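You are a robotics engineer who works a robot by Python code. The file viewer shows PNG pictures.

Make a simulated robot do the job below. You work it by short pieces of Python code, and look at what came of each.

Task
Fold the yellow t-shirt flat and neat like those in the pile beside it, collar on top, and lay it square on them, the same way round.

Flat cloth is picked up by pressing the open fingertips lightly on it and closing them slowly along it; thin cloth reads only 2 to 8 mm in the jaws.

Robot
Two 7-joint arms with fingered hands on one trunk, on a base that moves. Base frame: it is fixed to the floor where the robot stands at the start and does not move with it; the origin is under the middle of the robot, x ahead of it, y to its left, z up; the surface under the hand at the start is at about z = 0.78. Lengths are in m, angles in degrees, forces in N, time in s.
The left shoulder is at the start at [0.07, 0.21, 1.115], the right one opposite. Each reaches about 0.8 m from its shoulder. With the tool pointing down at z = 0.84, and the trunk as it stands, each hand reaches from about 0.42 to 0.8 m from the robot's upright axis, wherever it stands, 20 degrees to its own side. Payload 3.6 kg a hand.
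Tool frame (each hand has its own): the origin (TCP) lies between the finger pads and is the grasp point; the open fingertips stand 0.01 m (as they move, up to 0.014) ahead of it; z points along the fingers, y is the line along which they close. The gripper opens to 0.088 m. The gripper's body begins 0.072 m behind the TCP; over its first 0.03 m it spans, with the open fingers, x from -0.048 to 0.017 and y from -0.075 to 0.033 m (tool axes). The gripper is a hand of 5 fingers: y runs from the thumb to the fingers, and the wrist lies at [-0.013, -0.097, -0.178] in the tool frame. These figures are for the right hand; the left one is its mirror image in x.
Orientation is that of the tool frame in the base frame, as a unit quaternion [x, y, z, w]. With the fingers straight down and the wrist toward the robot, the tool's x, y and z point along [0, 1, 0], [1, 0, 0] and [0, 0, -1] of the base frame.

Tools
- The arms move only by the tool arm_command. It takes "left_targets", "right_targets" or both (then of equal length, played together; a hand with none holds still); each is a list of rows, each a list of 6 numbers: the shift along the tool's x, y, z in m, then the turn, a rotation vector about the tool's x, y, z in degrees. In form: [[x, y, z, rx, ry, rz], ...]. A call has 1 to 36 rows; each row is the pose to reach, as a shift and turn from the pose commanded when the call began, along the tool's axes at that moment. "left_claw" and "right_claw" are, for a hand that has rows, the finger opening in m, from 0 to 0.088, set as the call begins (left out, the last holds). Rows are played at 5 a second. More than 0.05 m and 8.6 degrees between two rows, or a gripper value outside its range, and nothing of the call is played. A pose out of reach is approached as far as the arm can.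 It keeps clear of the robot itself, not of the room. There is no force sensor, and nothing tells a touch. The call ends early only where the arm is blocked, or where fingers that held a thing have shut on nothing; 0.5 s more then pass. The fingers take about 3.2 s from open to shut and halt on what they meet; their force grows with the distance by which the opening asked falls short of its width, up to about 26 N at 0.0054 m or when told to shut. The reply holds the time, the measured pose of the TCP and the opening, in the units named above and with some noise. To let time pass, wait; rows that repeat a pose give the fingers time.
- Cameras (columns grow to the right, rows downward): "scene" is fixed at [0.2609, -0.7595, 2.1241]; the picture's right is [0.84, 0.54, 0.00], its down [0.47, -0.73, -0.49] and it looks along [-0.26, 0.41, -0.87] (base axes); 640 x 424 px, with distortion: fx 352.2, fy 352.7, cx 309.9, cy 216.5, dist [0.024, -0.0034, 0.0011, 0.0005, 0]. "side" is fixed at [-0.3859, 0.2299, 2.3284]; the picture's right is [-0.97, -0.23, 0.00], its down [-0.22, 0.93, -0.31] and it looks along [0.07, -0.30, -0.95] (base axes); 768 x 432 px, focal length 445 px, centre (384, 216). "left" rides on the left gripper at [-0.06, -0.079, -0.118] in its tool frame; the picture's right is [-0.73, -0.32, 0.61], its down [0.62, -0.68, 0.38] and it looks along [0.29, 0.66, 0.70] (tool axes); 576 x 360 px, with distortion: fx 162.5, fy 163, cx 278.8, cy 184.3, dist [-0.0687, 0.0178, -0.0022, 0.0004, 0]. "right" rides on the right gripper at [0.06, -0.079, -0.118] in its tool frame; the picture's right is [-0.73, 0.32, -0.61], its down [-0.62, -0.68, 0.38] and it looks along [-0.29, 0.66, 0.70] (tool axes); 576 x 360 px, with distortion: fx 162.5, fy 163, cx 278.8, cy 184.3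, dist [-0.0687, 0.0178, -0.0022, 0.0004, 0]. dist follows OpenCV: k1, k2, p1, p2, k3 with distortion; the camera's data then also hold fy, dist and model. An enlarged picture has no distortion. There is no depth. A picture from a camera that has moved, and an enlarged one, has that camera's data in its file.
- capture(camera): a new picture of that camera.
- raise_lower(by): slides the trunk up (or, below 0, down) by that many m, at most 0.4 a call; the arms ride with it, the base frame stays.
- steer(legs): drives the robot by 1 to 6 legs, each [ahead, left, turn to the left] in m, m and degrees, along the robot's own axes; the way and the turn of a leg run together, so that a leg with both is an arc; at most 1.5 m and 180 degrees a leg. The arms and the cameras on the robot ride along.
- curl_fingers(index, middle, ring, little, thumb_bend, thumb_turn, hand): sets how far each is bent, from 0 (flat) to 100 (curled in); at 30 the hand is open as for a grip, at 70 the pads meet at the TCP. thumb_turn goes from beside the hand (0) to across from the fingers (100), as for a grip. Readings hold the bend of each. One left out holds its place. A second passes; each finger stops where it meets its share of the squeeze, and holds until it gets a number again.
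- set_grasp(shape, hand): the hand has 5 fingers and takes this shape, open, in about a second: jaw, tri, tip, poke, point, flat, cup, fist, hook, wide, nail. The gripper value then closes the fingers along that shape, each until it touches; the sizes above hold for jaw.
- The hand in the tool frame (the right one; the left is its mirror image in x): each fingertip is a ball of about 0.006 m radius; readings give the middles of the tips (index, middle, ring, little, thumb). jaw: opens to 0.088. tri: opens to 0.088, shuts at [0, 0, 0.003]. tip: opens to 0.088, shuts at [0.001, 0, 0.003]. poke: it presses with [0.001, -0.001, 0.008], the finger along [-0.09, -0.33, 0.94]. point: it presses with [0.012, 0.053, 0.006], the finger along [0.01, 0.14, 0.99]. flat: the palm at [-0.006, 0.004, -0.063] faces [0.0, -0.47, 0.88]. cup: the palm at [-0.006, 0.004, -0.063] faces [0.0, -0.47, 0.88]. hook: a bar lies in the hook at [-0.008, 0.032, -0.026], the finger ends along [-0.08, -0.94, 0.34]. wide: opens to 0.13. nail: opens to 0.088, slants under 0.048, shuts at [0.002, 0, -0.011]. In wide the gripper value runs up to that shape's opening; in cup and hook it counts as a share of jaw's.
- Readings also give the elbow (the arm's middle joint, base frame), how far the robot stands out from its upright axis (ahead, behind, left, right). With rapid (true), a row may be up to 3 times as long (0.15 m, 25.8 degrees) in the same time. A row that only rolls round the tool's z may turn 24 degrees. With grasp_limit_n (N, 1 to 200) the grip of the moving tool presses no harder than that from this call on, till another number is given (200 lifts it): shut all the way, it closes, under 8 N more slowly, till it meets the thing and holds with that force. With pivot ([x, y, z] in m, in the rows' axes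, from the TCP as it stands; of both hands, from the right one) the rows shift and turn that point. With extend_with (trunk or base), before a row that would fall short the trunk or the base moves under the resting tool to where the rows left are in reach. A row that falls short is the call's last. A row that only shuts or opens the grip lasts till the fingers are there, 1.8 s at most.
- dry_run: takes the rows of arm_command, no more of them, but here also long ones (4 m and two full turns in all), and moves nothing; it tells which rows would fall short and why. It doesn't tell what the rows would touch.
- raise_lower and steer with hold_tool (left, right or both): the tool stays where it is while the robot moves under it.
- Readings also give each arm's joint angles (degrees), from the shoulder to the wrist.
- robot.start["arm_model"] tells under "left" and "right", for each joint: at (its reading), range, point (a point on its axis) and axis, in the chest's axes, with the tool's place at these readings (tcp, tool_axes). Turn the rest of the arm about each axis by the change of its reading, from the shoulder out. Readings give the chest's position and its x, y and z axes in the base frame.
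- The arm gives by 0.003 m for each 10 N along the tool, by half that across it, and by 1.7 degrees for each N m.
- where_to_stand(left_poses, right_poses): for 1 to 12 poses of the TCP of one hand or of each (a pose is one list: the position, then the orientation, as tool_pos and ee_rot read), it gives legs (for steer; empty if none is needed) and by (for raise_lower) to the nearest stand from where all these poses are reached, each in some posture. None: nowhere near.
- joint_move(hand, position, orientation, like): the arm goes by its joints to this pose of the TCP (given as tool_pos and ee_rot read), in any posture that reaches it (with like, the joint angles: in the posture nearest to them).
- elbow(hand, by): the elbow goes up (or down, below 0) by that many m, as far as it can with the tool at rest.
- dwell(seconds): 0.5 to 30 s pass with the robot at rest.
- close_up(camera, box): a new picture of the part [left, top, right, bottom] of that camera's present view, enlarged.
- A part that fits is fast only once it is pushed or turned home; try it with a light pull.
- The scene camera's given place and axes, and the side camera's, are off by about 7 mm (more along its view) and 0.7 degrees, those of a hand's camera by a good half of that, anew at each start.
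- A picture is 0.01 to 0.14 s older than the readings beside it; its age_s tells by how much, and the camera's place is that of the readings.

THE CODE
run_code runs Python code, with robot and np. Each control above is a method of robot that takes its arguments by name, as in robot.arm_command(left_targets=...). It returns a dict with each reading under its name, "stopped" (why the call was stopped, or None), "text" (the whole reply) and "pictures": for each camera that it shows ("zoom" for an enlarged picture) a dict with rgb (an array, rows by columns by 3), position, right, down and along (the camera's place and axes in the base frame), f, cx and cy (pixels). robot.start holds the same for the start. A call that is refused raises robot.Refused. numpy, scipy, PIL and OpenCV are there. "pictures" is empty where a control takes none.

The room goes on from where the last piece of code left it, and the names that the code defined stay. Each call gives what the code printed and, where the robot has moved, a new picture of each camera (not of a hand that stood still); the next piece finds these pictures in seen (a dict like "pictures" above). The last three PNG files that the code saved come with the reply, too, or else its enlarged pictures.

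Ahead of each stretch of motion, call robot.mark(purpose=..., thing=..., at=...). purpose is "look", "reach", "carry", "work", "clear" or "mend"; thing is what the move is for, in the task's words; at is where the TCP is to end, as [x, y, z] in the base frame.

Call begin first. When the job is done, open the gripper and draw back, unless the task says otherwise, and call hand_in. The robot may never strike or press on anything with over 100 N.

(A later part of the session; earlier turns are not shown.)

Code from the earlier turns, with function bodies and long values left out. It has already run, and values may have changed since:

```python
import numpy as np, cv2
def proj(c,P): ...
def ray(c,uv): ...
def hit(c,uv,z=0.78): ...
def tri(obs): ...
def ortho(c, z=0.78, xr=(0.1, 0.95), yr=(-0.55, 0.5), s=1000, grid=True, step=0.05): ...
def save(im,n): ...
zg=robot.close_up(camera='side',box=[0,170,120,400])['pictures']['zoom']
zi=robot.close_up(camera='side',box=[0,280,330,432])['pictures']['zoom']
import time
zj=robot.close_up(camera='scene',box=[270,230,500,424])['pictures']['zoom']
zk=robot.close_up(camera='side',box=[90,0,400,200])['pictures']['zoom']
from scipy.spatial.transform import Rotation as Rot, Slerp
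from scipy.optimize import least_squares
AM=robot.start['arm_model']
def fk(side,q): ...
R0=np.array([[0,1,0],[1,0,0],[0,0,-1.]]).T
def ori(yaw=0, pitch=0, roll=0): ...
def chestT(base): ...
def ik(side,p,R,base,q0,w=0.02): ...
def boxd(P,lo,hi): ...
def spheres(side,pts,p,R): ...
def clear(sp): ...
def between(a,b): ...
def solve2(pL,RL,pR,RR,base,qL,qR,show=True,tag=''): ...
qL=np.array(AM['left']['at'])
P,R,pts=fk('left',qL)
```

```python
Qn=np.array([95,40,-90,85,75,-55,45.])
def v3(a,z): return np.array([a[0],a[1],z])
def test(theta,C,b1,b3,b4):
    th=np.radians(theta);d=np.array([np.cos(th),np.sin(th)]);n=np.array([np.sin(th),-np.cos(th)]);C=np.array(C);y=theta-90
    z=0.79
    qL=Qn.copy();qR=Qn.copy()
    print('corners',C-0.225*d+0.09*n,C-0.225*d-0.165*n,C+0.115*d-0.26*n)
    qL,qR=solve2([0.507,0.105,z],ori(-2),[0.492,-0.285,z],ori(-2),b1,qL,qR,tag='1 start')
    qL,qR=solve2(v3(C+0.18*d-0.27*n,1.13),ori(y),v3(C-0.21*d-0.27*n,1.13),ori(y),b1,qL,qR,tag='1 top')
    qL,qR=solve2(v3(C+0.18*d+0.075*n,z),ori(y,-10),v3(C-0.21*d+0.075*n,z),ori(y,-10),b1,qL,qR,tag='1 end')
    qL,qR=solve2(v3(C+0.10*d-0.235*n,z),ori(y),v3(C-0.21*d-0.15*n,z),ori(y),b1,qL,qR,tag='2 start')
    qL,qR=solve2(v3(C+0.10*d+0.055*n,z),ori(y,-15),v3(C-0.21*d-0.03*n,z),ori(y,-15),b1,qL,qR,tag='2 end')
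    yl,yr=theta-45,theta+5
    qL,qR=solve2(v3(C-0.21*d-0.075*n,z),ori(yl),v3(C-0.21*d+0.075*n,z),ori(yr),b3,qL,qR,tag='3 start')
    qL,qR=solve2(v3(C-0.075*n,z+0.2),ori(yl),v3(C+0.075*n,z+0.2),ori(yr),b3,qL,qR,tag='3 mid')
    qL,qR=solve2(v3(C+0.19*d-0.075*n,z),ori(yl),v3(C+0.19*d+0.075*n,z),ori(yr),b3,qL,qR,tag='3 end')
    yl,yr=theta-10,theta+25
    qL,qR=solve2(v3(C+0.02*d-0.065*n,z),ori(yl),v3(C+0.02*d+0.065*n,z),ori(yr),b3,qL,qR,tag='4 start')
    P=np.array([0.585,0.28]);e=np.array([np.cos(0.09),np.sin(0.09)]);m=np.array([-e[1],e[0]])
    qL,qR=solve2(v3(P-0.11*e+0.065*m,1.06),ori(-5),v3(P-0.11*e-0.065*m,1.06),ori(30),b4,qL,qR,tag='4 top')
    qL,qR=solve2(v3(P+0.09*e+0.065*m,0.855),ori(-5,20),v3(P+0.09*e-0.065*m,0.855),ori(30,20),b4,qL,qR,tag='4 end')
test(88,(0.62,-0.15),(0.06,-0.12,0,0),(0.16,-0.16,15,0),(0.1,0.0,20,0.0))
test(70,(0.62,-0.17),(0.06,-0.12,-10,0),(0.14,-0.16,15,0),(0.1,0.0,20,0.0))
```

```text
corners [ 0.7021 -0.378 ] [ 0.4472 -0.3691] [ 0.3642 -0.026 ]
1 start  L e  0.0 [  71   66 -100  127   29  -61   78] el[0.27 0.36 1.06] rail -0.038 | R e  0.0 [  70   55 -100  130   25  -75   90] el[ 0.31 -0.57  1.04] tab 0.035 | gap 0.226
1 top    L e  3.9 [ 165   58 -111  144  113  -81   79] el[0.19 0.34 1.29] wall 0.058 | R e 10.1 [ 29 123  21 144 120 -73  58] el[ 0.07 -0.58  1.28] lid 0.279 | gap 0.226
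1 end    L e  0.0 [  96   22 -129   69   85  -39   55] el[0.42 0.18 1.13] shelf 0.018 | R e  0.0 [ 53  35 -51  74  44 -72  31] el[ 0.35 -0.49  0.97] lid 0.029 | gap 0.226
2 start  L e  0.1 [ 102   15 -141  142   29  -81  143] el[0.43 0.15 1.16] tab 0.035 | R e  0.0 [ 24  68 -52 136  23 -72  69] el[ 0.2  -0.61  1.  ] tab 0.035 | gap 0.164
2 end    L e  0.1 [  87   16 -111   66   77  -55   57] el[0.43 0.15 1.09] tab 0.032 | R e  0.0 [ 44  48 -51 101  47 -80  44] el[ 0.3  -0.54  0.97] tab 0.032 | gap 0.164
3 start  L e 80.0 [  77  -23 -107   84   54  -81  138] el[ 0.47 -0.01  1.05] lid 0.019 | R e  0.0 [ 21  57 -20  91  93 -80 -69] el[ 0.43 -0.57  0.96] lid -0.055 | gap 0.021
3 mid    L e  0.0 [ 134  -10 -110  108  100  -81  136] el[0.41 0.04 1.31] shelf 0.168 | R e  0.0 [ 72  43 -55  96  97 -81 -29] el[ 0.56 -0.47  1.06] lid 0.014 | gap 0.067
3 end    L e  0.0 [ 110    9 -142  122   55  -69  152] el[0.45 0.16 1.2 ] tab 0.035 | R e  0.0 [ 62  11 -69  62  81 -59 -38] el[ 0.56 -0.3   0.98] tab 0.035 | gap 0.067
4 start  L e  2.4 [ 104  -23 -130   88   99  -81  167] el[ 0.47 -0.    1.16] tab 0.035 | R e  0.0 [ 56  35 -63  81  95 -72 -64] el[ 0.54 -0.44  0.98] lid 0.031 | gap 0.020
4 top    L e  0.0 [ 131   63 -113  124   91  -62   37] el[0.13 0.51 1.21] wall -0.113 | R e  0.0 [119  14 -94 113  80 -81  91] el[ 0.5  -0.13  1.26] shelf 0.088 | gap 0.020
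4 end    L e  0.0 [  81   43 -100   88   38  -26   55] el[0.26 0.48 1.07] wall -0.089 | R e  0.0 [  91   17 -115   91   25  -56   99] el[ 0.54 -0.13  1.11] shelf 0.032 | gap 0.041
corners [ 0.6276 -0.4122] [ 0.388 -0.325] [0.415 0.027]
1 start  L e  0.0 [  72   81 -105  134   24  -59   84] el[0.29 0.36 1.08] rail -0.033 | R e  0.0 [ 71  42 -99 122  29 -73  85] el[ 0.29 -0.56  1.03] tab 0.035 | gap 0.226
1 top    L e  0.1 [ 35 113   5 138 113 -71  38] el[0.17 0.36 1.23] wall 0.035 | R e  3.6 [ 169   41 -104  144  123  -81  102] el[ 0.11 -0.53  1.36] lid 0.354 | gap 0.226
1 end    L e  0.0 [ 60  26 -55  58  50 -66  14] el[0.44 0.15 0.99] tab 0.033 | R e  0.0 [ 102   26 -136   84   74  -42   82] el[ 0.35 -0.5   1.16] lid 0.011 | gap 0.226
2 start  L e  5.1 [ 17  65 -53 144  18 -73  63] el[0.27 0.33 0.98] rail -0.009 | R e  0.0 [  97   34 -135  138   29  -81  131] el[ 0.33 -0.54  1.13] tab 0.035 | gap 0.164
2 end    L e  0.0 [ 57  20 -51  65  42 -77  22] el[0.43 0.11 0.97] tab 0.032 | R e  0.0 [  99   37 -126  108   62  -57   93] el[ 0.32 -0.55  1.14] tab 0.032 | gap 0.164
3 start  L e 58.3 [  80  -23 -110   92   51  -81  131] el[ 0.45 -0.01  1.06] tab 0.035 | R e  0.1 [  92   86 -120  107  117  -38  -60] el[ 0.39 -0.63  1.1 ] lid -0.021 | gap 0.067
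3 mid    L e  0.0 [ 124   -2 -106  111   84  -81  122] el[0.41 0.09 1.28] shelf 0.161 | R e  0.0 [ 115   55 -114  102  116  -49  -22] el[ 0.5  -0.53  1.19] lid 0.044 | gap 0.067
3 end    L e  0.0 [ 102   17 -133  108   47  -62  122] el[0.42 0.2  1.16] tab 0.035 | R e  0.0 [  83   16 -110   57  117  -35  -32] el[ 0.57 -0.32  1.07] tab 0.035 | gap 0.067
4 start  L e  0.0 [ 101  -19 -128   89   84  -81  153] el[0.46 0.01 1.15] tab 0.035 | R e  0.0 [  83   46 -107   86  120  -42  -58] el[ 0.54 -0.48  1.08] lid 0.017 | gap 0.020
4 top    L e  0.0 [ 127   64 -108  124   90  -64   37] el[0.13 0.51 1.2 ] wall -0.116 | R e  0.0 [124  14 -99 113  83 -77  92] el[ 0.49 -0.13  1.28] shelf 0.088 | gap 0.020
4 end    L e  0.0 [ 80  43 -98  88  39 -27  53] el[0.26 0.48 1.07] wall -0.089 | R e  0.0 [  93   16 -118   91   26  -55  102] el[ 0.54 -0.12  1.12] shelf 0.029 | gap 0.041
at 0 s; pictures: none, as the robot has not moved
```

```python
ST=robot.start
def cur(side,st=None):
    st=st or ST
    return np.array(st[side+'_tool_pos']),Rot.from_quat(st[side+'_ee_rot']).as_matrix()
def rel(p0,Ra,p,R):
    return [*map(float,Ra.T@(np.array(p)-p0)),*map(float,Rot.from_matrix(Ra.T@R).as_rotvec(degrees=True))]
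pl,Rl=cur('left');pr,Rr=cur('right')
r=robot.dry_run(left_targets=[rel(pl,Rl,[0.507,0.105,0.79],ori(-2)),rel(pl,Rl,[0.40,0.06,1.13],ori(-20)),rel(pl,Rl,[0.73,0.0,0.79],ori(-20))],
 right_targets=[rel(pr,Rr,[0.492,-0.285,0.79],ori(-2)),rel(pr,Rr,[0.32,-0.28,1.13],ori(-20,20)),rel(pr,Rr,[0.62,-0.38,0.79],ori(-20))])
print(r)
print(robot.where_to_stand(left_poses=[[0.507,0.105,0.79,0.707,0.707,0,0],[0.75,0,0.79,0.707,0.707,0,0]],right_poses=[[0.492,-0.285,0.79,0.707,0.707,0,0],[0.65,-0.38,0.79,0.707,0.707,0,0]]))
```

```text
{'stopped': None, 'text': 'left hand would fall short: row 3 (row 3: the arm is stretched; short by 0.015 m and 0.0 degrees; the last pose is in reach with the trunk moved by -0.1 m; with extend_with the robot looks for a place from which the rows are in reach)\nright hand would fall short: row 2, 3 (row 2: joint 4 at its end (1 is at the shoulder); short by 0.227 m and 16.0 degrees; another posture of the arm reaches the last pose; with extend_with the robot looks for a place from which the rows are in reach)\nleft fingertips at the last pose, as now bent (base frame): [[0.773, -0.022, 0.789], [0.779, -0.009, 0.788], [0.784, 0.004, 0.791], [0.786, 0.017, 0.807], [0.682, 0.017, 0.79]]\nright fingertips at the last pose, as now bent (base frame): [[0.667, -0.392, 0.789], [0.664, -0.405, 0.788], [0.659, -0.418, 0.791], [0.652, -0.43, 0.807], [0.573, -0.363, 0.79]]', 'left hand would fall short': 'row 3 (row 3: the arm is stretched; short by 0.015 m and 0.0 degrees; the last pose is in reach with the trunk moved by -0.1 m; with extend_with the robot looks for a place from which the rows are in reach)', 'right hand would fall short': 'row 2, 3 (row 2: joint 4 at its end (1 is at the shoulder); short by 0.227 m and 16.0 degrees; another posture of the arm reaches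 the last pose; with extend_with the robot looks for a place from which the rows are in reach)', 'left fingertips at the last pose, as now bent (base frame)': [[0.773, -0.022, 0.789], [0.779, -0.009, 0.788], [0.784, 0.004, 0.791], [0.786, 0.017, 0.807], [0.682, 0.017, 0.79]], 'right fingertips at the last pose, as now bent (base frame)': [[0.667, -0.392, 0.789], [0.664, -0.405, 0.788], [0.659, -0.418, 0.791], [0.652, -0.43, 0.807], [0.573, -0.363, 0.79]], 'pictures': {}}
{'stopped': None, 'text': 'legs: [[0.15, 0.0, 0.0]]\nby: 0.0', 'legs': [[0.15, 0.0, 0.0]], 'by': 0.0, 'pictures': {}}
at 0 s; pictures: scene, side
```

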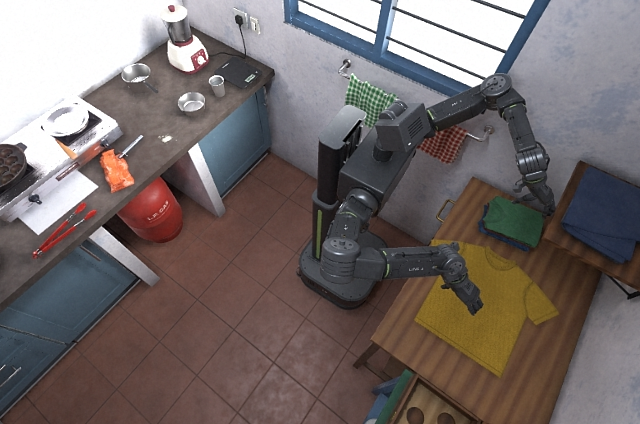

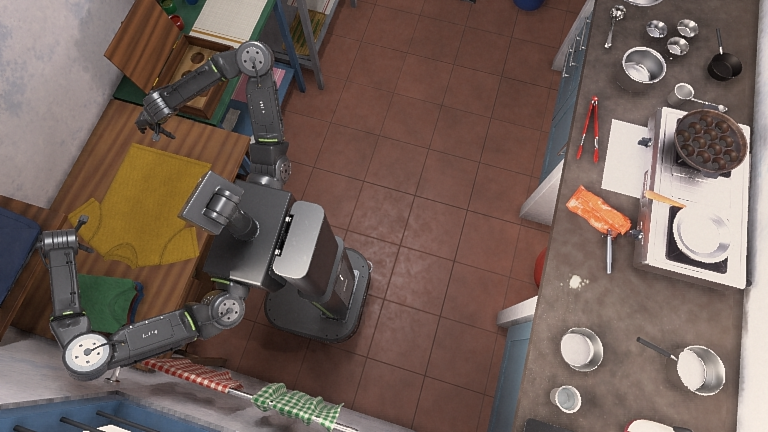

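```python
def fk_axes(side,q):
    m=AM[side]; R=np.eye(3); ax=[]
    for i in range(7):
        a=np.array(m['axis'][i]); a=a/np.linalg.norm(a); ax.append(R@a)
        R=R@Rot.from_rotvec(a*np.radians(q[i]-m['at'][i])).as_matrix()
    return np.array(ax)
for side in ('left','right'):
    P,R,pts=fk(side,np.zeros(7)); print(side,P,R,pts,fk_axes(side,np.zeros(7)),sep='\n')
for j4 in (2,10,20,30,60,90,120,144):
    P,R,pts=fk('left',[0,0,0,j4,0,0,0]); print(j4,np.linalg.norm(pts[5]-pts[1]))
```

```text
left
[ 0.0395  0.1977 -0.7981]
[[ 0.      0.8002 -0.5998]
 [ 1.     -0.0002 -0.0003]
 [-0.0004 -0.5998 -0.8002]]
[[ 0.0673  0.1428  0.0003]
 [ 0.0672  0.2107  0.0003]
 [ 0.0674  0.2107 -0.0917]
 [ 0.097   0.2106 -0.3065]
 [ 0.0682  0.2105 -0.3998]
 [ 0.0686  0.2105 -0.5978]
 [ 0.0687  0.2104 -0.6527]]
[[ 0.     -1.      0.0004]
 [ 1.      0.      0.0024]
 [-0.0024  0.0005  1.    ]
 [ 0.     -1.      0.0005]
 [-0.0024  0.0005  1.    ]
 [ 0.     -1.      0.0005]
 [-0.0025  0.0005  1.    ]]
right
[ 0.0399 -0.1976 -0.7979]
[[-0.      0.8001 -0.5998]
 [ 1.     -0.0003 -0.0004]
 [-0.0005 -0.5998 -0.8001]]
[[ 0.0673 -0.1419  0.0004]
 [ 0.0673 -0.2099  0.0004]
 [ 0.0676 -0.2099 -0.0916]
 [ 0.0972 -0.21   -0.3063]
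 [ 0.0684 -0.2101 -0.3997]
 [ 0.0689 -0.2102 -0.5976]
 [ 0.0691 -0.2102 -0.6526]]
[[ 0.     -1.      0.0004]
 [-1.      0.     -0.0024]
 [ 0.0024 -0.0005 -1.    ]
 [ 0.     -1.      0.0005]
 [ 0.0025 -0.0005 -1.    ]
 [-0.     -1.      0.0004]
 [ 0.0026 -0.0005 -1.    ]]
2 0.5990098033669258
10 0.6008801796449357
20 0.599104501071899
30 0.5927723672711639
60 0.5470915021601688
90 0.4641647342936319
120 0.3496694463911
144 0.24058744491962014
at 0 s; pictures: none, as the robot has not moved
```

```python
T0=np.array([[0,.8,-.6],[1,0,0],[0,-.6,-.8]]);Mi=np.diag([1,-1,1.]);Mx=np.diag([-1,1,1.])
Sh=np.array([0.0673,0.2103,0.0003]);Ue=np.array([0.029,0,-0.3066]);Fe=np.array([-0.029,0,-0.2915]);Ht=np.array([-0.029,-0.0128,-0.2003])
RG=np.array(AM['left']['range'])
def Ry(a): c,s=np.cos(a),np.sin(a); return np.array([[c,0,s],[0,1,0],[-s,0,c]])
_q4=np.radians(np.linspace(11,175,400));_d4=np.array([np.linalg.norm(Ue+Ry(-a)@Fe) for a in _q4])
PS=np.radians(np.arange(0,181,3.0))
def swivels(side,p,R,base):
    Rc,tc=chestT(base); pl=Rc.T@(np.array(p)-tc); Rl=Rc.T@R
    if side=='right': pl=Mi@pl; Rl=Mi@Rl@Mx
    Rh=Rl@T0.T; W=pl-Rh@Ht; v=W-Sh; D=np.linalg.norm(v)
    if D>0.598: return None
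    q4=np.interp(-D,-_d4,_q4); w0=Ue+Ry(-q4)@Fe
    a0=w0/np.linalg.norm(w0); b0=Ue-a0*(Ue@a0); b0/=np.linalg.norm(b0); B0=np.stack([a0,b0,np.cross(a0,b0)],1)
    a=v/D; dn=np.array([0,0,-1.])+a*a[2]; dn/=np.linalg.norm(dn); o=np.cross(a,dn)
    b=np.cos(PS)[:,None]*dn+np.sin(PS)[:,None]*o
    B=np.stack([np.tile(a,(len(PS),1)),b,np.cross(a,b)],2); Rs=B@B0.T
    q2=np.arcsin(np.clip(-Rs[:,1,2],-1,1)); q1=-np.arctan2(Rs[:,0,2],Rs[:,2,2]); q3=np.arctan2(Rs[:,1,0],Rs[:,1,1])
    Rw=np.transpose(Rs@Ry(-q4),(0,2,1))@Rh
    b6=np.arccos(np.clip(Rw[:,2,2],-1,1)); q5=np.arctan2(Rw[:,1,2],Rw[:,0,2]); q7=np.arctan2(Rw[:,2,1],-Rw[:,2,0])
    Q=np.degrees(np.stack([q1,q2,q3,np.full_like(q1,q4),q5,-b6,q7],1))
    E=Sh+Rs@Ue; S=Sh.copy()
    if side=='right': E=E*[1,-1,1];W=W*[1,-1,1];S=S*[1,-1,1]
    return Q,E@Rc.T+tc,Rc@W+tc,Rc@S+tc
def options(side,p,R,base):
    s=swivels(side,p,R,base)
    if s is None: return []
    Q,E,W,S=s; jm=np.minimum(Q-RG[:,0],RG[:,1]-Q).min(1); out=[]
    for i in np.where(jm>0)[0]:
        pts=np.zeros((7,3));pts[1]=S;pts[3]=E[i];pts[5]=W
        sp=spheres(side,pts,p,R); c=clear(sp); c['tab']+=0.03
        out.append(dict(ps=np.degrees(PS[i]),q=Q[i],E=E[i],W=W,jm=jm[i],c=min(c.values()),ck=min(c,key=c.get),sp=sp))
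    return out
def best(side,p,R,base):
    o=options(side,p,R,base)
    if not o: return None
    b=max(o,key=lambda a:min(a['jm']/300,a['c'],0.06)+a['jm']/3000); b['rng']=(o[0]['ps'],o[-1]['ps']); b['minc']=min(a['c'] for a in o)
    return b
def rep(tag,pL,RL,pR,RR,base):
    bl=best('left',pL,RL,base);br=best('right',pR,RR,base)
    f=lambda b:'   NONE' if b is None else f"ps{b['ps']:.0f} of {b['rng'][0]:.0f}-{b['rng'][1]:.0f} {np.round(b['q']).astype(int)} jm{b['jm']:.0f} {b['ck']} {b['c']:.3f} (worst {b['minc']:.3f})"
    print(f'{tag:8s} L',f(bl),'| R',f(br),'| gap %.3f'%between(bl['sp'],br['sp']) if bl and br else '')
o=options('left',*cur('left'),(0,0,0,0))
for a in o[::3]: print(a['ps'],np.round(a['q']),a['E'],round(a['c'],3),a['ck'])
```

```text
96.00000000000001 [115.  42. -94. 103.  79. -81.  62.] [0.2933 0.3961 1.2182] -0.008 wall
105.00000000000001 [ 124.   41. -106.  103.   84.  -73.   63.] [0.2801 0.3917 1.2492] -0.002 wall
114.00000000000001 [ 133.   39. -117.  103.   89.  -66.   63.] [0.2667 0.3821 1.2789] 0.008 wall
123.00000000000001 [ 140.   35. -127.  103.   95.  -59.   63.] [0.2534 0.3677 1.3065] 0.023 wall
132.0 [ 146.   30. -136.  103.  101.  -52.   62.] [0.2405 0.3486 1.3315] 0.025 shelf
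141.0 [ 151.   25. -144.  103.  108.  -45.   60.] [0.2285 0.3255 1.3531] 0.025 shelf
at 0 s; pictures: none, as the robot has not moved
```

```python
import itertools
def qscore(side,p,R,base):
    s=swivels(side,p,R,base)
    if s is None: return -50
    Q,E,W,S=s; jm=np.minimum(Q-RG[:,0],RG[:,1]-Q).min(1)
    jm=np.minimum(jm,(0.598-np.linalg.norm(W-S))*600)
    # elbow clearance to wall and rail, lid, shelf
    cl=np.minimum((0.452-0.058*(E[:,0]-0.37))-E[:,1]-0.068,boxd(E,[-0.5,0.39,0.75],[0.34,0.5,1.07])-0.068)
    for t in (0,0.3,0.6,0.85):
        F=E+(W-E)*t; rr=0.068 if t==0 else 0.047
        cl=np.minimum(cl,np.minimum(boxd(F,[0.615,0.052,1.075],[1.0,0.6,1.15]),boxd(F,[0.64,-0.8,0.8],[0.78,-0.455,1.12]))-rr)
    return np.minimum(jm,cl*400).max()
def search(poses,bxs,bys,hs,trs,top=4):
    res=[]
    for b in itertools.product(bxs,bys,hs,trs):
        if b[0]>0.07 and b[1]<-0.18: continue
        m=99
        for pL,RL,pR,RR in poses:
            m=min(m,qscore('left',pL,RL,b),qscore('right',pR,RR,b))
            if m<-10: break
        res.append((m,b))
    res.sort(key=lambda a:-a[0])
    for m,b in res[:top]: print('  %.1f'%m,np.round(b,2))
    return res[0][1]
def poses12(theta,C):
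    th=np.radians(theta);d=np.array([np.cos(th),np.sin(th)]);n=np.array([np.sin(th),-np.cos(th)]);C=np.array(C);y=theta-90;z=0.79
    return [([0.507,0.105,z],ori(-2),[0.492,-0.285,z],ori(-2)),
      (v3(C+0.18*d-0.27*n,1.13),ori(y),v3(C-0.21*d-0.27*n,1.13),ori(y)),
      (v3(C+0.18*d+0.075*n,z),ori(y,-10),v3(C-0.21*d+0.075*n,z),ori(y,-10)),
      (v3(C+0.10*d-0.235*n,z),ori(y),v3(C-0.21*d-0.15*n,z),ori(y)),
      (v3(C+0.10*d+0.055*n,z),ori(y,-15),v3(C-0.21*d-0.03*n,z),ori(y,-15))]
t=time.time()
for theta,C in ((88,(0.62,-0.15)),(70,(0.62,-0.16)),(55,(0.61,-0.17))):
    P=poses12(theta,C)
    print(theta,'all'); search(P,np.arange(-0.04,0.17,0.02),np.arange(-0.2,0.01,0.04),np.arange(-40,11,10),np.arange(-0.1,0.25,0.05),2)
print(time.time()-t)
```

```text
88 all
  1.6 [ 0.   -0.16  0.    0.  ]
  -0.2 [  0.02  -0.04 -10.     0.  ]
70 all
  0.1 [  0.04  -0.2  -20.     0.15]
  -0.3 [  0.02  -0.08 -10.     0.  ]
55 all
  1.2 [  0.08  -0.12 -40.     0.2 ]
  1.1 [  0.06  -0.12 -30.     0.15]
8.186216831207275
at 0 s; pictures: none, as the robot has not moved
```

```python
# lid: hinge line lies on the box top (z~0.86); box depth gives the lid's length
zt=0.86
a=hit(zk,(293,236),zt);b=hit(zk,(361,101),zt);c=hit(zk,(250,74),zt);h=hit(zk,(180,203),zt)
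print('box top corners',a,b,c,h,'depth',np.linalg.norm(b-c))
for z in (0.95,1.0,1.03,1.06,1.1): p=hit(zk,(80,120),z); print(z,p,np.linalg.norm(p-h))
def posesF(theta,C):
    th=np.radians(theta);d=np.array([np.cos(th),np.sin(th)]);n=np.array([np.sin(th),-np.cos(th)]);C=np.array(C);y=theta-90;z=0.79
    return [([0.69,0.10,z],ori(-2),[0.675,-0.292,z],ori(-2)),
      (v3(C+0.18*d+0.27*n,1.13),ori(y,20),v3(C-0.21*d+0.27*n,1.13),ori(y,20)),
      (v3(C+0.18*d-0.075*n,z),ori(y,20),v3(C-0.21*d-0.075*n,z),ori(y,20)),
      (v3(C+0.10*d+0.235*n,z),ori(y),v3(C-0.21*d+0.15*n,z),ori(y)),
      (v3(C+0.10*d-0.055*n,z),ori(y,20),v3(C-0.21*d+0.03*n,z),ori(y,20))]
def poses34(theta,C,y3=(-45,0),y4=(-20,15)):
    th=np.radians(theta);d=np.array([np.cos(th),np.sin(th)]);n=np.array([np.sin(th),-np.cos(th)]);C=np.array(C);z=0.79
    yl,yr=theta+y3[0],theta+y3[1]
    return [(v3(C-0.21*d-0.075*n,z),ori(yl),v3(C-0.21*d+0.075*n,z),ori(yr)),
     (v3(C-0.075*n,z+0.2),ori(yl),v3(C+0.075*n,z+0.2),ori(yr)),
     (v3(C+0.19*d-0.075*n,z),ori(yl),v3(C+0.19*d+0.075*n,z),ori(yr)),
     (v3(C+0.02*d-0.065*n,z),ori(theta+y4[0]),v3(C+0.02*d+0.065*n,z),ori(theta+y4[1]))]
for theta,C in ((87,(0.46,-0.2)),(75,(0.49,-0.16))):
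    print(theta,'steps 1-2'); search(posesF(theta,C),np.arange(-0.06,0.13,0.02),np.arange(-0.24,0.01,0.04),np.arange(-30,11,10),np.arange(-0.1,0.2,0.05),3)
    for y3 in ((-90,-45),(-45,0),(-20,10)):
        print(theta,'steps 3',y3); search(poses34(theta,C,y3)[:3],np.arange(-0.15,0.13,0.04),np.arange(-0.6,-0.1,0.05),np.arange(-10,61,10),np.arange(-0.1,0.25,0.1),2)
    print(theta,'step 4'); search(poses34(theta,C)[3:],np.arange(-0.15,0.13,0.04),np.arange(-0.6,-0.1,0.05),np.arange(-10,61,10),np.arange(-0.1,0.25,0.1),2)
```

```text
box top corners [ 0.4862 -0.48    0.86  ] [ 0.4655 -0.7745  0.86  ] [ 0.6851 -0.783   0.86  ] [ 0.7033 -0.4956  0.86  ] depth 0.21975726347071264
0.95 [ 0.8663 -0.5635  0.95  ] 0.1981231433470596
1.0 [ 0.8208 -0.5348  1.    ] 0.18691257552105212
1.03 [ 0.7936 -0.5175  1.03  ] 0.1937063425167083
1.06 [ 0.7663 -0.5002  1.06  ] 0.20973738728649707
1.1 [ 0.73   -0.4772  1.1   ] 0.24218094109904725
87 steps 1-2
  23.6 [  0.08  -0.16 -10.     0.15]
  23.6 [ 0.1  -0.16  0.    0.15]
  23.2 [ 0.12 -0.16  0.    0.2 ]
87 steps 3 (-90, -45)
  13.2 [ 0.05 -0.45 50.    0.1 ]
  13.0 [ 0.01 -0.45 50.    0.1 ]
87 steps 3 (-45, 0)
  1.1 [ 0.05 -0.45 60.    0.2 ]
  1.1 [ 0.05 -0.45 30.   -0.1 ]
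87 steps 3 (-20, 10)
  -7.7 [ 0.05 -0.55 60.   -0.1 ]
  -8.4 [ 0.05 -0.5  50.   -0.1 ]
87 step 4
  19.2 [ 0.05 -0.6  50.    0.1 ]
  18.6 [ 0.01 -0.6  50.   -0.1 ]
75 steps 1-2
  24.1 [  0.1   -0.16 -10.     0.15]
  23.5 [  0.12  -0.12 -10.     0.15]
  23.5 [  0.12  -0.08 -10.     0.15]
75 steps 3 (-90, -45)
  15.7 [ 0.05 -0.35 40.    0.1 ]
  12.7 [ 0.05 -0.35 50.    0.1 ]
75 steps 3 (-45, 0)
  3.9 [ 0.01 -0.45 50.   -0.1 ]
  2.0 [ 0.05 -0.35 50.    0.2 ]
75 steps 3 (-20, 10)
  -1.9 [ 0.05 -0.5  60.   -0.1 ]
  -3.1 [ 0.05 -0.45 50.   -0.1 ]
75 step 4
  25.3 [ 0.05 -0.6  50.    0.  ]
  25.3 [ 0.05 -0.55 50.    0.1 ]
at 0 s; pictures: none, as the robot has not moved
```

```python
def clear(sp):
    P=sp[:,:3];r=sp[:,3]
    wall=(0.452-0.058*(P[:,0]-0.37))-P[:,1]-r
    shelf=boxd(P,[0.615,0.052,1.075],[1.0,0.6,1.15])-r
    lid=boxd(P,[0.69,-0.8,0.8],[0.78,-0.485,1.09])-r
    box=boxd(P,[0.475,-0.8,0.7],[0.7,-0.472,0.87])-r
    rail=boxd(P,[-0.5,0.39,0.75],[0.34,0.5,1.07])-r
    tab=boxd(P,[0.32,-0.45,0.6],[0.95,0.45,0.78])-r
    return dict(wall=wall.min(),shelf=shelf.min(),lid=min(lid.min(),box.min()),rail=rail.min(),tab=tab.min())
for base in ((0.08,-0.14,-10,0.0),(0.08,-0.14,-10,0.1),(0.06,-0.12,-15,0.1)):
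    print(base)
    for tag,P in zip(('1s','1top','1end','2s','2e'),posesF(70,(0.505,-0.15))): rep(tag,*P,base)
for y3,y4 in (((-90,-45),(-30,0)),((-70,-20),(-30,10))):
    P=poses34(70,(0.505,-0.15),y3,y4)
    print(y3,y4)
    b=search(P,np.arange(-0.1,0.13,0.04),np.arange(-0.5,-0.1,0.05),np.arange(-10,61,10),np.arange(0,0.25,0.1),4)
    for tag,p in zip(('3s','3m','3e','4s'),P): rep(tag,*p,b)
```

```text
(0.08, -0.14, -10, 0.0)
1s       L ps108 of 21-126 [  88   63 -115   98   47  -42   68] jm32 rail 0.053 (worst 0.035) | R ps108 of 0-144 [  87   20 -114   81   51  -49   76] jm32 tab 0.065 (worst 0.057) | gap 0.228
1top     L ps108 of 27-138 [ 119   35 -113   71   86  -42   34] jm34 shelf 0.060 (worst -0.006) | R ps117 of 84-141 [ 131   36 -122   93   68  -59   75] jm22 lid 0.073 (worst 0.073) | gap 0.226
1end     L ps0 of 0-117 [-21 -10  25 139  33 -69 -36] jm5 tab 0.063 (worst -0.028) | R    NONE 
2s       L ps75 of 0-141 [ 66  25 -76  67  47 -54  38] jm27 shelf 0.061 (worst 0.020) | R ps114 of 69-135 [  95   40 -125  109   40  -60  103] jm21 lid 0.024 (worst 0.024) | gap 0.164
2e       L ps0 of 0-120 [-27   0   0 141  10 -59 -11] jm3 tab 0.063 (worst 0.013) | R ps0 of 0-30 [-17   6 -21 135 -28 -68  30] jm9 tab 0.063 (worst 0.063) | gap 0.164
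(0.08, -0.14, -10, 0.1)
1s       L ps99 of 0-138 [ 57  57 -89  85  35 -39  65] jm42 shelf 0.054 (worst 0.028) | R ps99 of 0-141 [  71   16 -107   67   40  -44   74] jm37 tab 0.065 (worst 0.065) | gap 0.228
1top     L ps102 of 0-138 [ 105   39 -106   78   66  -39   45] jm41 shelf 0.070 (worst 0.006) | R ps117 of 72-138 [ 121   38 -124   99   52  -57   89] jm23 lid 0.073 (worst 0.073) | gap 0.226
1end     L ps15 of 0-135 [-29   0  16 122  37 -43 -36] jm22 tab 0.063 (worst -0.004) | R ps0 of 0-24 [-28  26 -40 127 -52 -63  71] jm17 tab 0.063 (worst 0.063) | gap 0.226
2s       L ps63 of 0-141 [ 54  16 -65  50  38 -44  29] jm37 shelf 0.061 (worst 0.031) | R ps111 of 0-135 [  78   36 -121   96   28  -56  106] jm25 lid 0.024 (worst 0.024) | gap 0.164
2e       L ps0 of 0-126 [-30   0   0 123  14 -38 -16] jm21 tab 0.063 (worst 0.034) | R ps0 of 0-66 [-20   8 -20 118 -35 -50  43] jm26 tab 0.063 (worst 0.063) | gap 0.164
(0.06, -0.12, -15, 0.1)
1s       L ps99 of 0-138 [ 54  60 -85  84  35 -39  66] jm42 shelf 0.054 (worst 0.028) | R ps81 of 0-141 [ 62   8 -90  52  40 -43  52] jm31 tab 0.065 (worst 0.065) | gap 0.228
1top     L ps99 of 0-135 [ 103   43 -103   76   65  -41   44] jm40 shelf 0.068 (worst 0.006) | R ps114 of 54-144 [ 114   31 -117   87   54  -53   80] jm28 lid 0.073 (worst 0.073) | gap 0.226
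1end     L ps18 of 0-138 [-29   2  16 122  33 -40 -28] jm22 tab 0.063 (worst -0.011) | R ps0 of 0-42 [-27  19 -33 125 -45 -54  57] jm19 tab 0.063 (worst 0.063) | gap 0.226
2s       L ps63 of 0-144 [ 54  18 -63  47  38 -43  29] jm38 shelf 0.061 (worst 0.034) | R ps108 of 0-138 [  76   30 -117   86   32  -51   96] jm30 lid 0.024 (worst 0.024) | gap 0.164
2e       L ps0 of 0-126 [-29  -1   2 123   9 -38 -11] jm21 tab 0.063 (worst 0.031) | R ps6 of 0-93 [-12  10 -24 113 -30 -50  41] jm31 tab 0.063 (worst 0.063) | gap 0.164
(-90, -45) (-30, 0)
  13.5 [ 0.06 -0.35 40.    0.1 ]
  12.4 [ 0.02 -0.3  40.    0.1 ]
  12.2 [ 0.06 -0.3  40.    0.1 ]
  12.1 [ 0.06 -0.25 40.    0.2 ]
3s       L ps81 of 0-123 [  61   -2 -118  106   18  -61   74] jm20 tab 0.065 (worst 0.065) | R ps3 of 0-129 [-26  -9  22 130   7 -67  -9] jm14 lid 0.038 (worst 0.038) | gap 0.022
3m       L ps96 of 54-159 [  91   25 -100  113   65  -50   39] jm31 shelf 0.205 (worst 0.205) | R ps117 of 93-132 [ 116   45 -131  121   54  -64  102] jm16 lid 0.187 (worst 0.108) | gap 0.022
3e       L ps84 of 0-132 [ 63  18 -89  56  91 -36 -31] jm41 tab 0.065 (worst 0.065) | R ps96 of 0-141 [  68    9 -102   45   44  -48   77] jm32 tab 0.065 (worst 0.065) | gap 0.022
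4s       L ps117 of 0-141 [  83   -4 -131   91   39  -64  124] jm16 tab 0.065 (worst 0.065) | R ps96 of 0-135 [ 60  49 -96  95  42 -32  39] jm49 tab 0.065 (worst 0.039) | gap 0.017
(-70, -20) (-30, 10)
  9.7 [ 0.06 -0.25 40.    0.2 ]
  9.1 [ 0.06 -0.35 50.    0.1 ]
  8.6 [ 0.06 -0.35 40.    0.1 ]
  7.9 [ 0.02 -0.35 40.    0.  ]
3s       L ps12 of 0-63 [  9 -13 -91  71 -22 -62  59] jm10 tab 0.065 (worst 0.065) | R ps138 of 0-165 [-23  76 -45 105 -41 -21 109] jm39 lid 0.030 (worst 0.030) | gap 0.054
3m       L ps108 of 60-150 [  90   -1 -118  109   38  -59   94] jm22 shelf 0.206 (worst 0.204) | R ps75 of 36-117 [  9  65 -28 125  38 -61  38] jm19 lid 0.177 (worst 0.145) | gap 0.054
3e       L ps75 of 0-135 [ 49   7 -91  54  39 -28  30] jm30 tab 0.065 (worst 0.065) | R ps90 of 0-144 [ 52  25 -90  51  38 -25  48] jm48 tab 0.065 (worst 0.065) | gap 0.054
4s       L ps15 of 0-114 [ 17 -11 -67  66 -24 -69  74] jm12 tab 0.065 (worst 0.065) | R ps96 of 0-144 [ 33  53 -76  83  66 -18 -11] jm61 tab 0.065 (worst 0.065) | gap 0.029
at 0 s; pictures: none, as the robot has not moved
```

```python
for base in ((0.04,-0.14,-10,0.0),(0.04,-0.14,-10,0.06),(0.05,-0.14,-8,0.1)):
    print(base)
    for tag,P in zip(('1s','1top','1end','2s','2e'),posesF(70,(0.525,-0.16))): rep(tag,*P,base)
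base=(0.04,-0.14,-10,0.06)
q0=np.array(AM['right']['at'])
for a in options('right',[0.64,-0.29,0.89],ori(-2),base)[::4]: print(a['ps'],np.round(a['q']),a['E'],round(a['c'],3),a['ck'])
q1=[a for a in options('right',[0.64,-0.29,0.89],ori(-2),base) if abs(a['ps']-90)<1][0]['q']
Rc,tc=chestT(base)
for t in np.linspace(0,1,11):
    P,R,pts=fk('right',q0+(q1-q0)*t); P=Rc@P+tc; pts=pts@Rc.T+tc
    c=clear(spheres('right',pts,P,Rc@R)); print(round(t,1),P,pts[3],min(c,key=c.get),round(min(c.values()),3))
```

```text
(0.04, -0.14, -10, 0.0)
1s       L ps105 of 0-132 [  83   58 -107   87   54  -41   58] jm40 shelf 0.054 (worst 0.046) | R ps105 of 0-144 [  84   15 -110   68   57  -46   65] jm35 tab 0.065 (worst 0.065) | gap 0.228
1top     L ps120 of 0-144 [ 115   19 -123   41  115  -37   10] jm24 shelf 0.059 (worst 0.023) | R ps117 of 63-144 [ 124   28 -120   74   72  -54   66] jm27 lid 0.067 (worst 0.067) | gap 0.226
1end     L ps3 of 0-120 [-12  -2  19 130  27 -67 -26] jm14 tab 0.063 (worst -0.013) | R ps0 of 0-15 [-21  13 -30 140 -37 -71  40] jm4 tab 0.063 (worst 0.063) | gap 0.226
2s       L ps66 of 0-144 [ 69  10 -67  35  53 -47  17] jm33 tab 0.065 (worst 0.065) | R ps111 of 48-138 [  91   36 -119   94   46  -55   91] jm26 lid 0.014 (worst 0.014) | gap 0.164
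2e       L ps0 of 0-123 [-14   0   0 132  10 -62 -10] jm12 tab 0.063 (worst 0.029) | R ps0 of 0-42 [ -6   2 -17 126 -24 -67  25] jm14 tab 0.063 (worst 0.063) | gap 0.164
(0.04, -0.14, -10, 0.06)
1s       L ps105 of 0-135 [  72   54 -102   79   47  -36   61] jm45 shelf 0.054 (worst 0.040) | R ps96 of 0-141 [  73   13 -102   59   49  -44   62] jm36 tab 0.065 (worst 0.065) | gap 0.228
1top     L ps102 of 0-141 [ 105   26 -104   49   88  -38   20] jm43 shelf 0.061 (worst 0.026) | R ps114 of 54-141 [ 117   31 -117   79   61  -54   73] jm27 lid 0.067 (worst 0.067) | gap 0.226
1end     L ps9 of 0-129 [-17   2  15 121  30 -53 -27] jm23 tab 0.063 (worst -0.001) | R ps0 of 0-33 [-24  14 -29 130 -40 -61  49] jm14 tab 0.063 (worst 0.063) | gap 0.226
2s       L    NONE | R ps111 of 0-138 [  83   33 -118   87   40  -51   95] jm29 lid 0.014 (worst 0.014) 
2e       L ps0 of 0-126 [-17   0   0 123  11 -50 -13] jm21 tab 0.063 (worst 0.041) | R ps0 of 0-75 [-10   3 -17 117 -27 -56  31] jm25 tab 0.063 (worst 0.063) | gap 0.164
(0.05, -0.14, -8, 0.1)
1s       L ps102 of 0-141 [ 64  49 -97  74  43 -35  61] jm46 shelf 0.054 (worst 0.034) | R ps93 of 0-141 [  67   15 -100   59   42  -43   64] jm38 tab 0.065 (worst 0.065) | gap 0.228
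1top     L ps99 of 0-144 [  99   26 -100   53   79  -36   26] jm45 shelf 0.066 (worst 0.029) | R ps114 of 54-138 [ 115   36 -120   87   54  -54   81] jm27 lid 0.067 (worst 0.067) | gap 0.226
1end     L ps15 of 0-132 [-19   7   9 114  30 -43 -25] jm30 tab 0.063 (worst 0.008) | R ps0 of 0-39 [-27  16 -29 124 -45 -55  58] jm20 tab 0.063 (worst 0.063) | gap 0.226
2s       L    NONE | R ps108 of 0-138 [  75   35 -115   86   32  -51   97] jm30 lid 0.014 (worst 0.014) 
2e       L ps6 of 0-129 [-18   6  -6 116   9 -41  -6] jm28 tab 0.063 (worst 0.050) | R ps6 of 0-87 [-12   8 -18 112 -31 -51  42] jm30 tab 0.063 (worst 0.063) | gap 0.164
36.0 [ 46.  10. -42.  83.  18. -81.  32.] [ 0.2983 -0.4351  0.9799] 0.141 lid
48.00000000000001 [ 52.  16. -52.  83.  25. -78.  40.] [ 0.3071 -0.4616  1.004 ] 0.144 lid
59.99999999999999 [ 59.  20. -63.  83.  32. -74.  47.] [ 0.3164 -0.4823  1.0332] 0.152 lid
72.0 [ 67.  23. -75.  83.  39. -69.  54.] [ 0.3258 -0.4963  1.0661] 0.152 lid
84.0 [ 75.  24. -88.  83.  45. -64.  61.] [ 0.3347 -0.5029  1.1014] 0.152 lid
96.00000000000001 [  84.   23. -100.   83.   51.  -58.   67.] [ 0.3428 -0.5019  1.1374] 0.152 lid
108.0 [  92.   21. -113.   83.   56.  -51.   73.] [ 0.3498 -0.4933  1.1727] 0.152 lid
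119.99999999999999 [  99.   17. -124.   83.   61.  -44.   79.] [ 0.3553 -0.4774  1.2056] 0.152 lid
132.0 [ 105.   12. -135.   83.   66.  -37.   85.] [ 0.3592 -0.455   1.2348] 0.152 lid
144.0 [ 110.    6. -145.   83.   70.  -29.   90.] [ 0.3612 -0.4271  1.2589] 0.152 lid
0.0 [ 0.4564 -0.4725  1.138 ] [ 0.1016 -0.5993  1.3655] lid 0.22
0.1 [ 0.454  -0.5526  1.1368] [ 0.0634 -0.6285  1.3236] lid 0.228
0.2 [ 0.4476 -0.6106  1.109 ] [ 0.0416 -0.6497  1.2711] lid 0.229
0.3 [ 0.4491 -0.6389  1.0614] [ 0.0389 -0.6623  1.2141] lid 0.212
0.4 [ 0.4644 -0.6349  1.0053] [ 0.0559 -0.6657  1.1596] lid 0.151
0.5 [ 0.4925 -0.6008  0.9527] [ 0.0903 -0.6598  1.1137] lid 0.094
0.6 [ 0.5274 -0.5436  0.9123] [ 0.1378 -0.6447  1.0816] lid 0.053
0.7 [ 0.5621 -0.4737  0.8873] [ 0.1927 -0.6206  1.0665] lid 0.029
0.8 [ 0.5919 -0.4021  0.8767] [ 0.2485 -0.5883  1.0691] lid 0.032
0.9 [ 0.6167 -0.3389  0.8781] [ 0.2991 -0.5487  1.0881] lid 0.089
1.0 [ 0.6403 -0.2902  0.891 ] [ 0.3393 -0.5031  1.1202] tab 0.136
at 0 s; pictures: none, as the robot has not moved
```

```python
LOG=[]
def upd(r):
    global ST
    ST=r; LOG.append(r); return r
def show(r=None,sides=('left','right')):
    r=r or ST
    print('stopped',r['stopped'],'clock',r.get('clock'),'base',r.get('robot x, y, heading'),'chest',r.get('chest position'))
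    for s in sides:
        R=Rot.from_quat(r[s+'_ee_rot']).as_matrix(); e=Rot.from_matrix(R@R0.T).as_euler('ZYX',degrees=True)*[1,-1,1]
        print(s,r[s+'_tool_pos'],np.round(e,1),'w',r[s+'_gripper_width'],'q',r[s+'_joint angles'],'el',r[s+'_elbow'],'bend',r[s+'_bend'])
robot.mark(purpose='reach',thing='yellow t-shirt (far shoulder and hem)',at=[0.675,-0.29,0.79])
r=upd(robot.steer(legs=[[-0.015,-0.11,0],[0.055,-0.025,-10]]))
show(); print(r['text'][:300]); print(r['pictures'].keys())
```

```text
stopped None clock 2.8 base [0.0362, -0.1366, -10.2] chest [0.0404, -0.1401, 1.1148]
left [0.6047, -0.0932, 1.0936] [-10.   -0.1   0.1] w 0.0877 q [131.3, 39.7, -114.6, 103.7, 88.0, -68.0, 63.7] el [0.369, 0.194, 1.273] bend [30.0, 30.0, 30.0, 30.0, 30.0, 97.0]
right [0.4562, -0.4737, 1.075] [-10.   -0.2   0.1] w 0.0877 q [-13.0, 128.6, 25.1, 123.0, 95.6, -51.6, 55.6] el [0.099, -0.6, 1.305] bend [30.0, 30.0, 30.0, 30.0, 30.0, 97.0]
clock: 2.8
left_tool_pos: [0.6047, -0.0932, 1.0936]
left_ee_rot: [0.766, 0.643, 0.0, -0.001]
left_gripper_width: 0.0877
left_shape: jaw
left_bend: [30.0, 30.0, 30.0, 30.0, 30.0, 97.0]
left_fingertips: [[-0.0047, 0.0489, 0.0024], [0.0085, 0.0507, 0.0033], [0.0239, 0.0497, -0.0004], [0.0362, 0.0478, -
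dict_keys([])
at 3 s; pictures: scene, right, left, side
```

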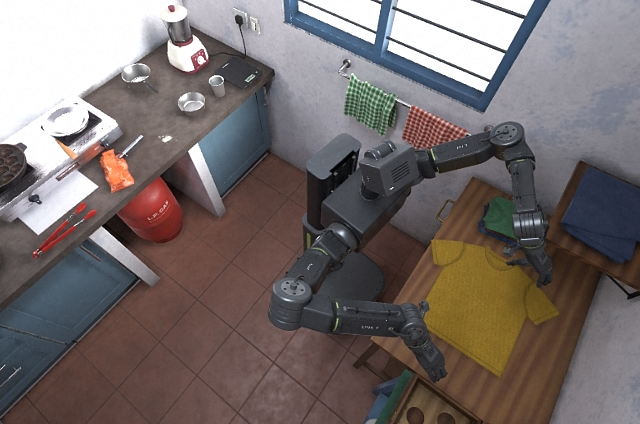

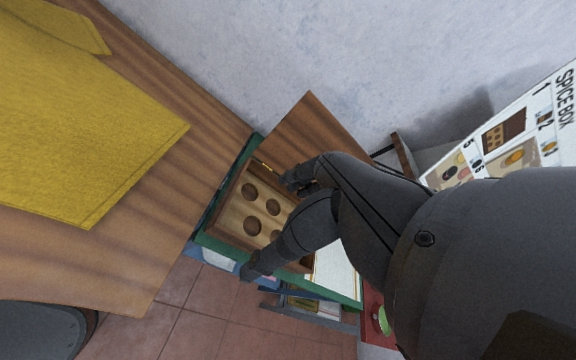

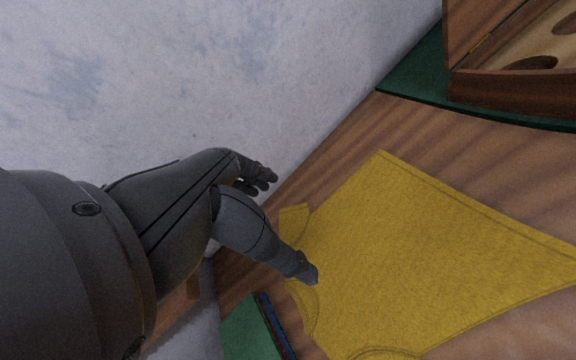

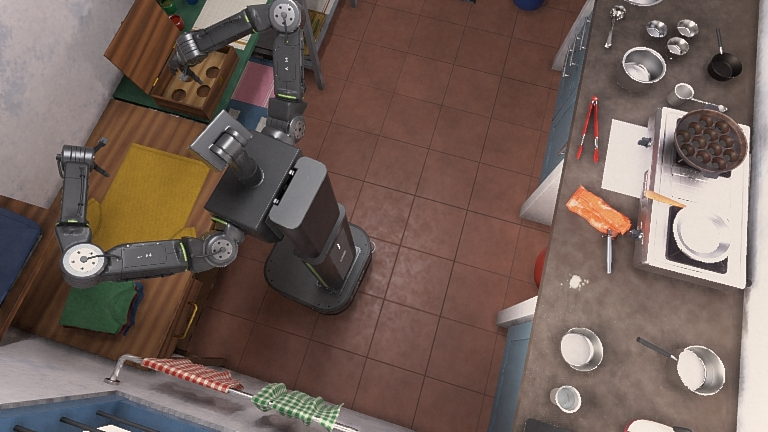

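```python
VIEWS={}
def zoom(cam,box): return robot.close_up(camera=cam,box=[int(round(b)) for b in box])['pictures']['zoom']
def zoom_at(cam,P,half=40,c=None):
    c=c or seen[cam]; uv=proj(c,P); H,W=c['rgb'].shape[:2]; hw=half*W/H
    u=np.clip(uv[0],hw,W-hw);v=np.clip(uv[1],half,H-half)
    return zoom(cam,[u-hw,v-half,u+hw,v+half])
PTS={'hemfar':[0.747,-0.311,0.783],'hemnear':[0.419,-0.297,0.783],'neckfar':[0.655,0.14,0.783],'necknear':[0.547,0.145,0.783],'slvtop':[0.86,0.02,0.783],'slvlow':[0.803,-0.067,0.783]}
def collect(tag,cams=('left','right'),pics=None):
    for cam in cams:
        c=robot.capture(camera=cam)['pictures'][cam]; VIEWS[(tag,cam,'full')]=c
        for k,P in PTS.items():
            uv=proj(c,P)
            if 5<uv[0]<571 and 5<uv[1]<355: VIEWS[(tag,cam,k)]=zoom_at(cam,P,32,c)
collect('A')
def basenow():
    c=ST['chest position'];h=np.degrees(np.arctan2(ST['chest axes'][0][1],ST['chest axes'][0][0])); return (c[0]-0.003,c[1],h,c[2]-1.115)
print(basenow(),ST['chest axes'])
def quat(R): return [float(x) for x in Rot.from_matrix(R).as_quat()]
pR=[0.61,-0.30,1.0];RR=ori(-2,5)
o=options('right',pR,RR,basenow())
q1=[a for a in o if abs(a['ps']-99)<1][0]['q']; print(q1)
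Rc,tc=chestT(basenow())
for t in np.linspace(0,1,11):
    P,R,pts=fk('right',q0+(q1-q0)*t); P=Rc@P+tc; pts=pts@Rc.T+tc
    c=clear(spheres('right',pts,P,Rc@R)); print(round(t,1),P,pts[3],min(c,key=c.get),round(min(c.values()),3))
save(ortho(VIEWS[('A','left','full')]),'a.png');save(ortho(VIEWS[('A','right','full')]),'b.png')
```

```text
(0.037399999999999996, -0.1401, np.float64(-10.037851083556486), -0.00019999999999997797) [[0.9847, -0.1743, -0.0024], [0.1743, 0.9847, 0.0003], [0.0023, -0.0007, 1.0]]
[103.3257  30.9185 -97.6935  98.7131  63.1241 -67.8052  67.2895]
0.0 [ 0.4536 -0.4729  1.0778] [ 0.0987 -0.5994  1.3053] lid 0.204
0.1 [ 0.4442 -0.5435  1.0852] [ 0.0548 -0.6257  1.2681] lid 0.222
0.2 [ 0.4356 -0.5895  1.0705] [ 0.0299 -0.6458  1.2192] lid 0.225
0.3 [ 0.439  -0.6071  1.0413] [ 0.0271 -0.6594  1.1664] lid 0.193
0.4 [ 0.4579 -0.5958  1.0089] [ 0.0464 -0.6658  1.118 ] lid 0.153
0.5 [ 0.4887 -0.5592  0.9832] [ 0.0845 -0.6645  1.0817] lid 0.122
0.6 [ 0.5234 -0.5042  0.9694] [ 0.1352 -0.6552  1.063 ] lid 0.107
0.7 [ 0.5543 -0.4407  0.9672] [ 0.191  -0.6375  1.0648] lid 0.104
0.8 [ 0.5776 -0.3793  0.9729] [ 0.2439 -0.6115  1.0868] lid 0.096
0.9 [ 0.5946 -0.3301  0.9838] [ 0.2866 -0.5776  1.1257] lid 0.123
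1.0 [ 0.61   -0.3001  1.001 ] [ 0.3141 -0.5366  1.1763] lid 0.155
at 3 s; pictures: a.png, b.png
```

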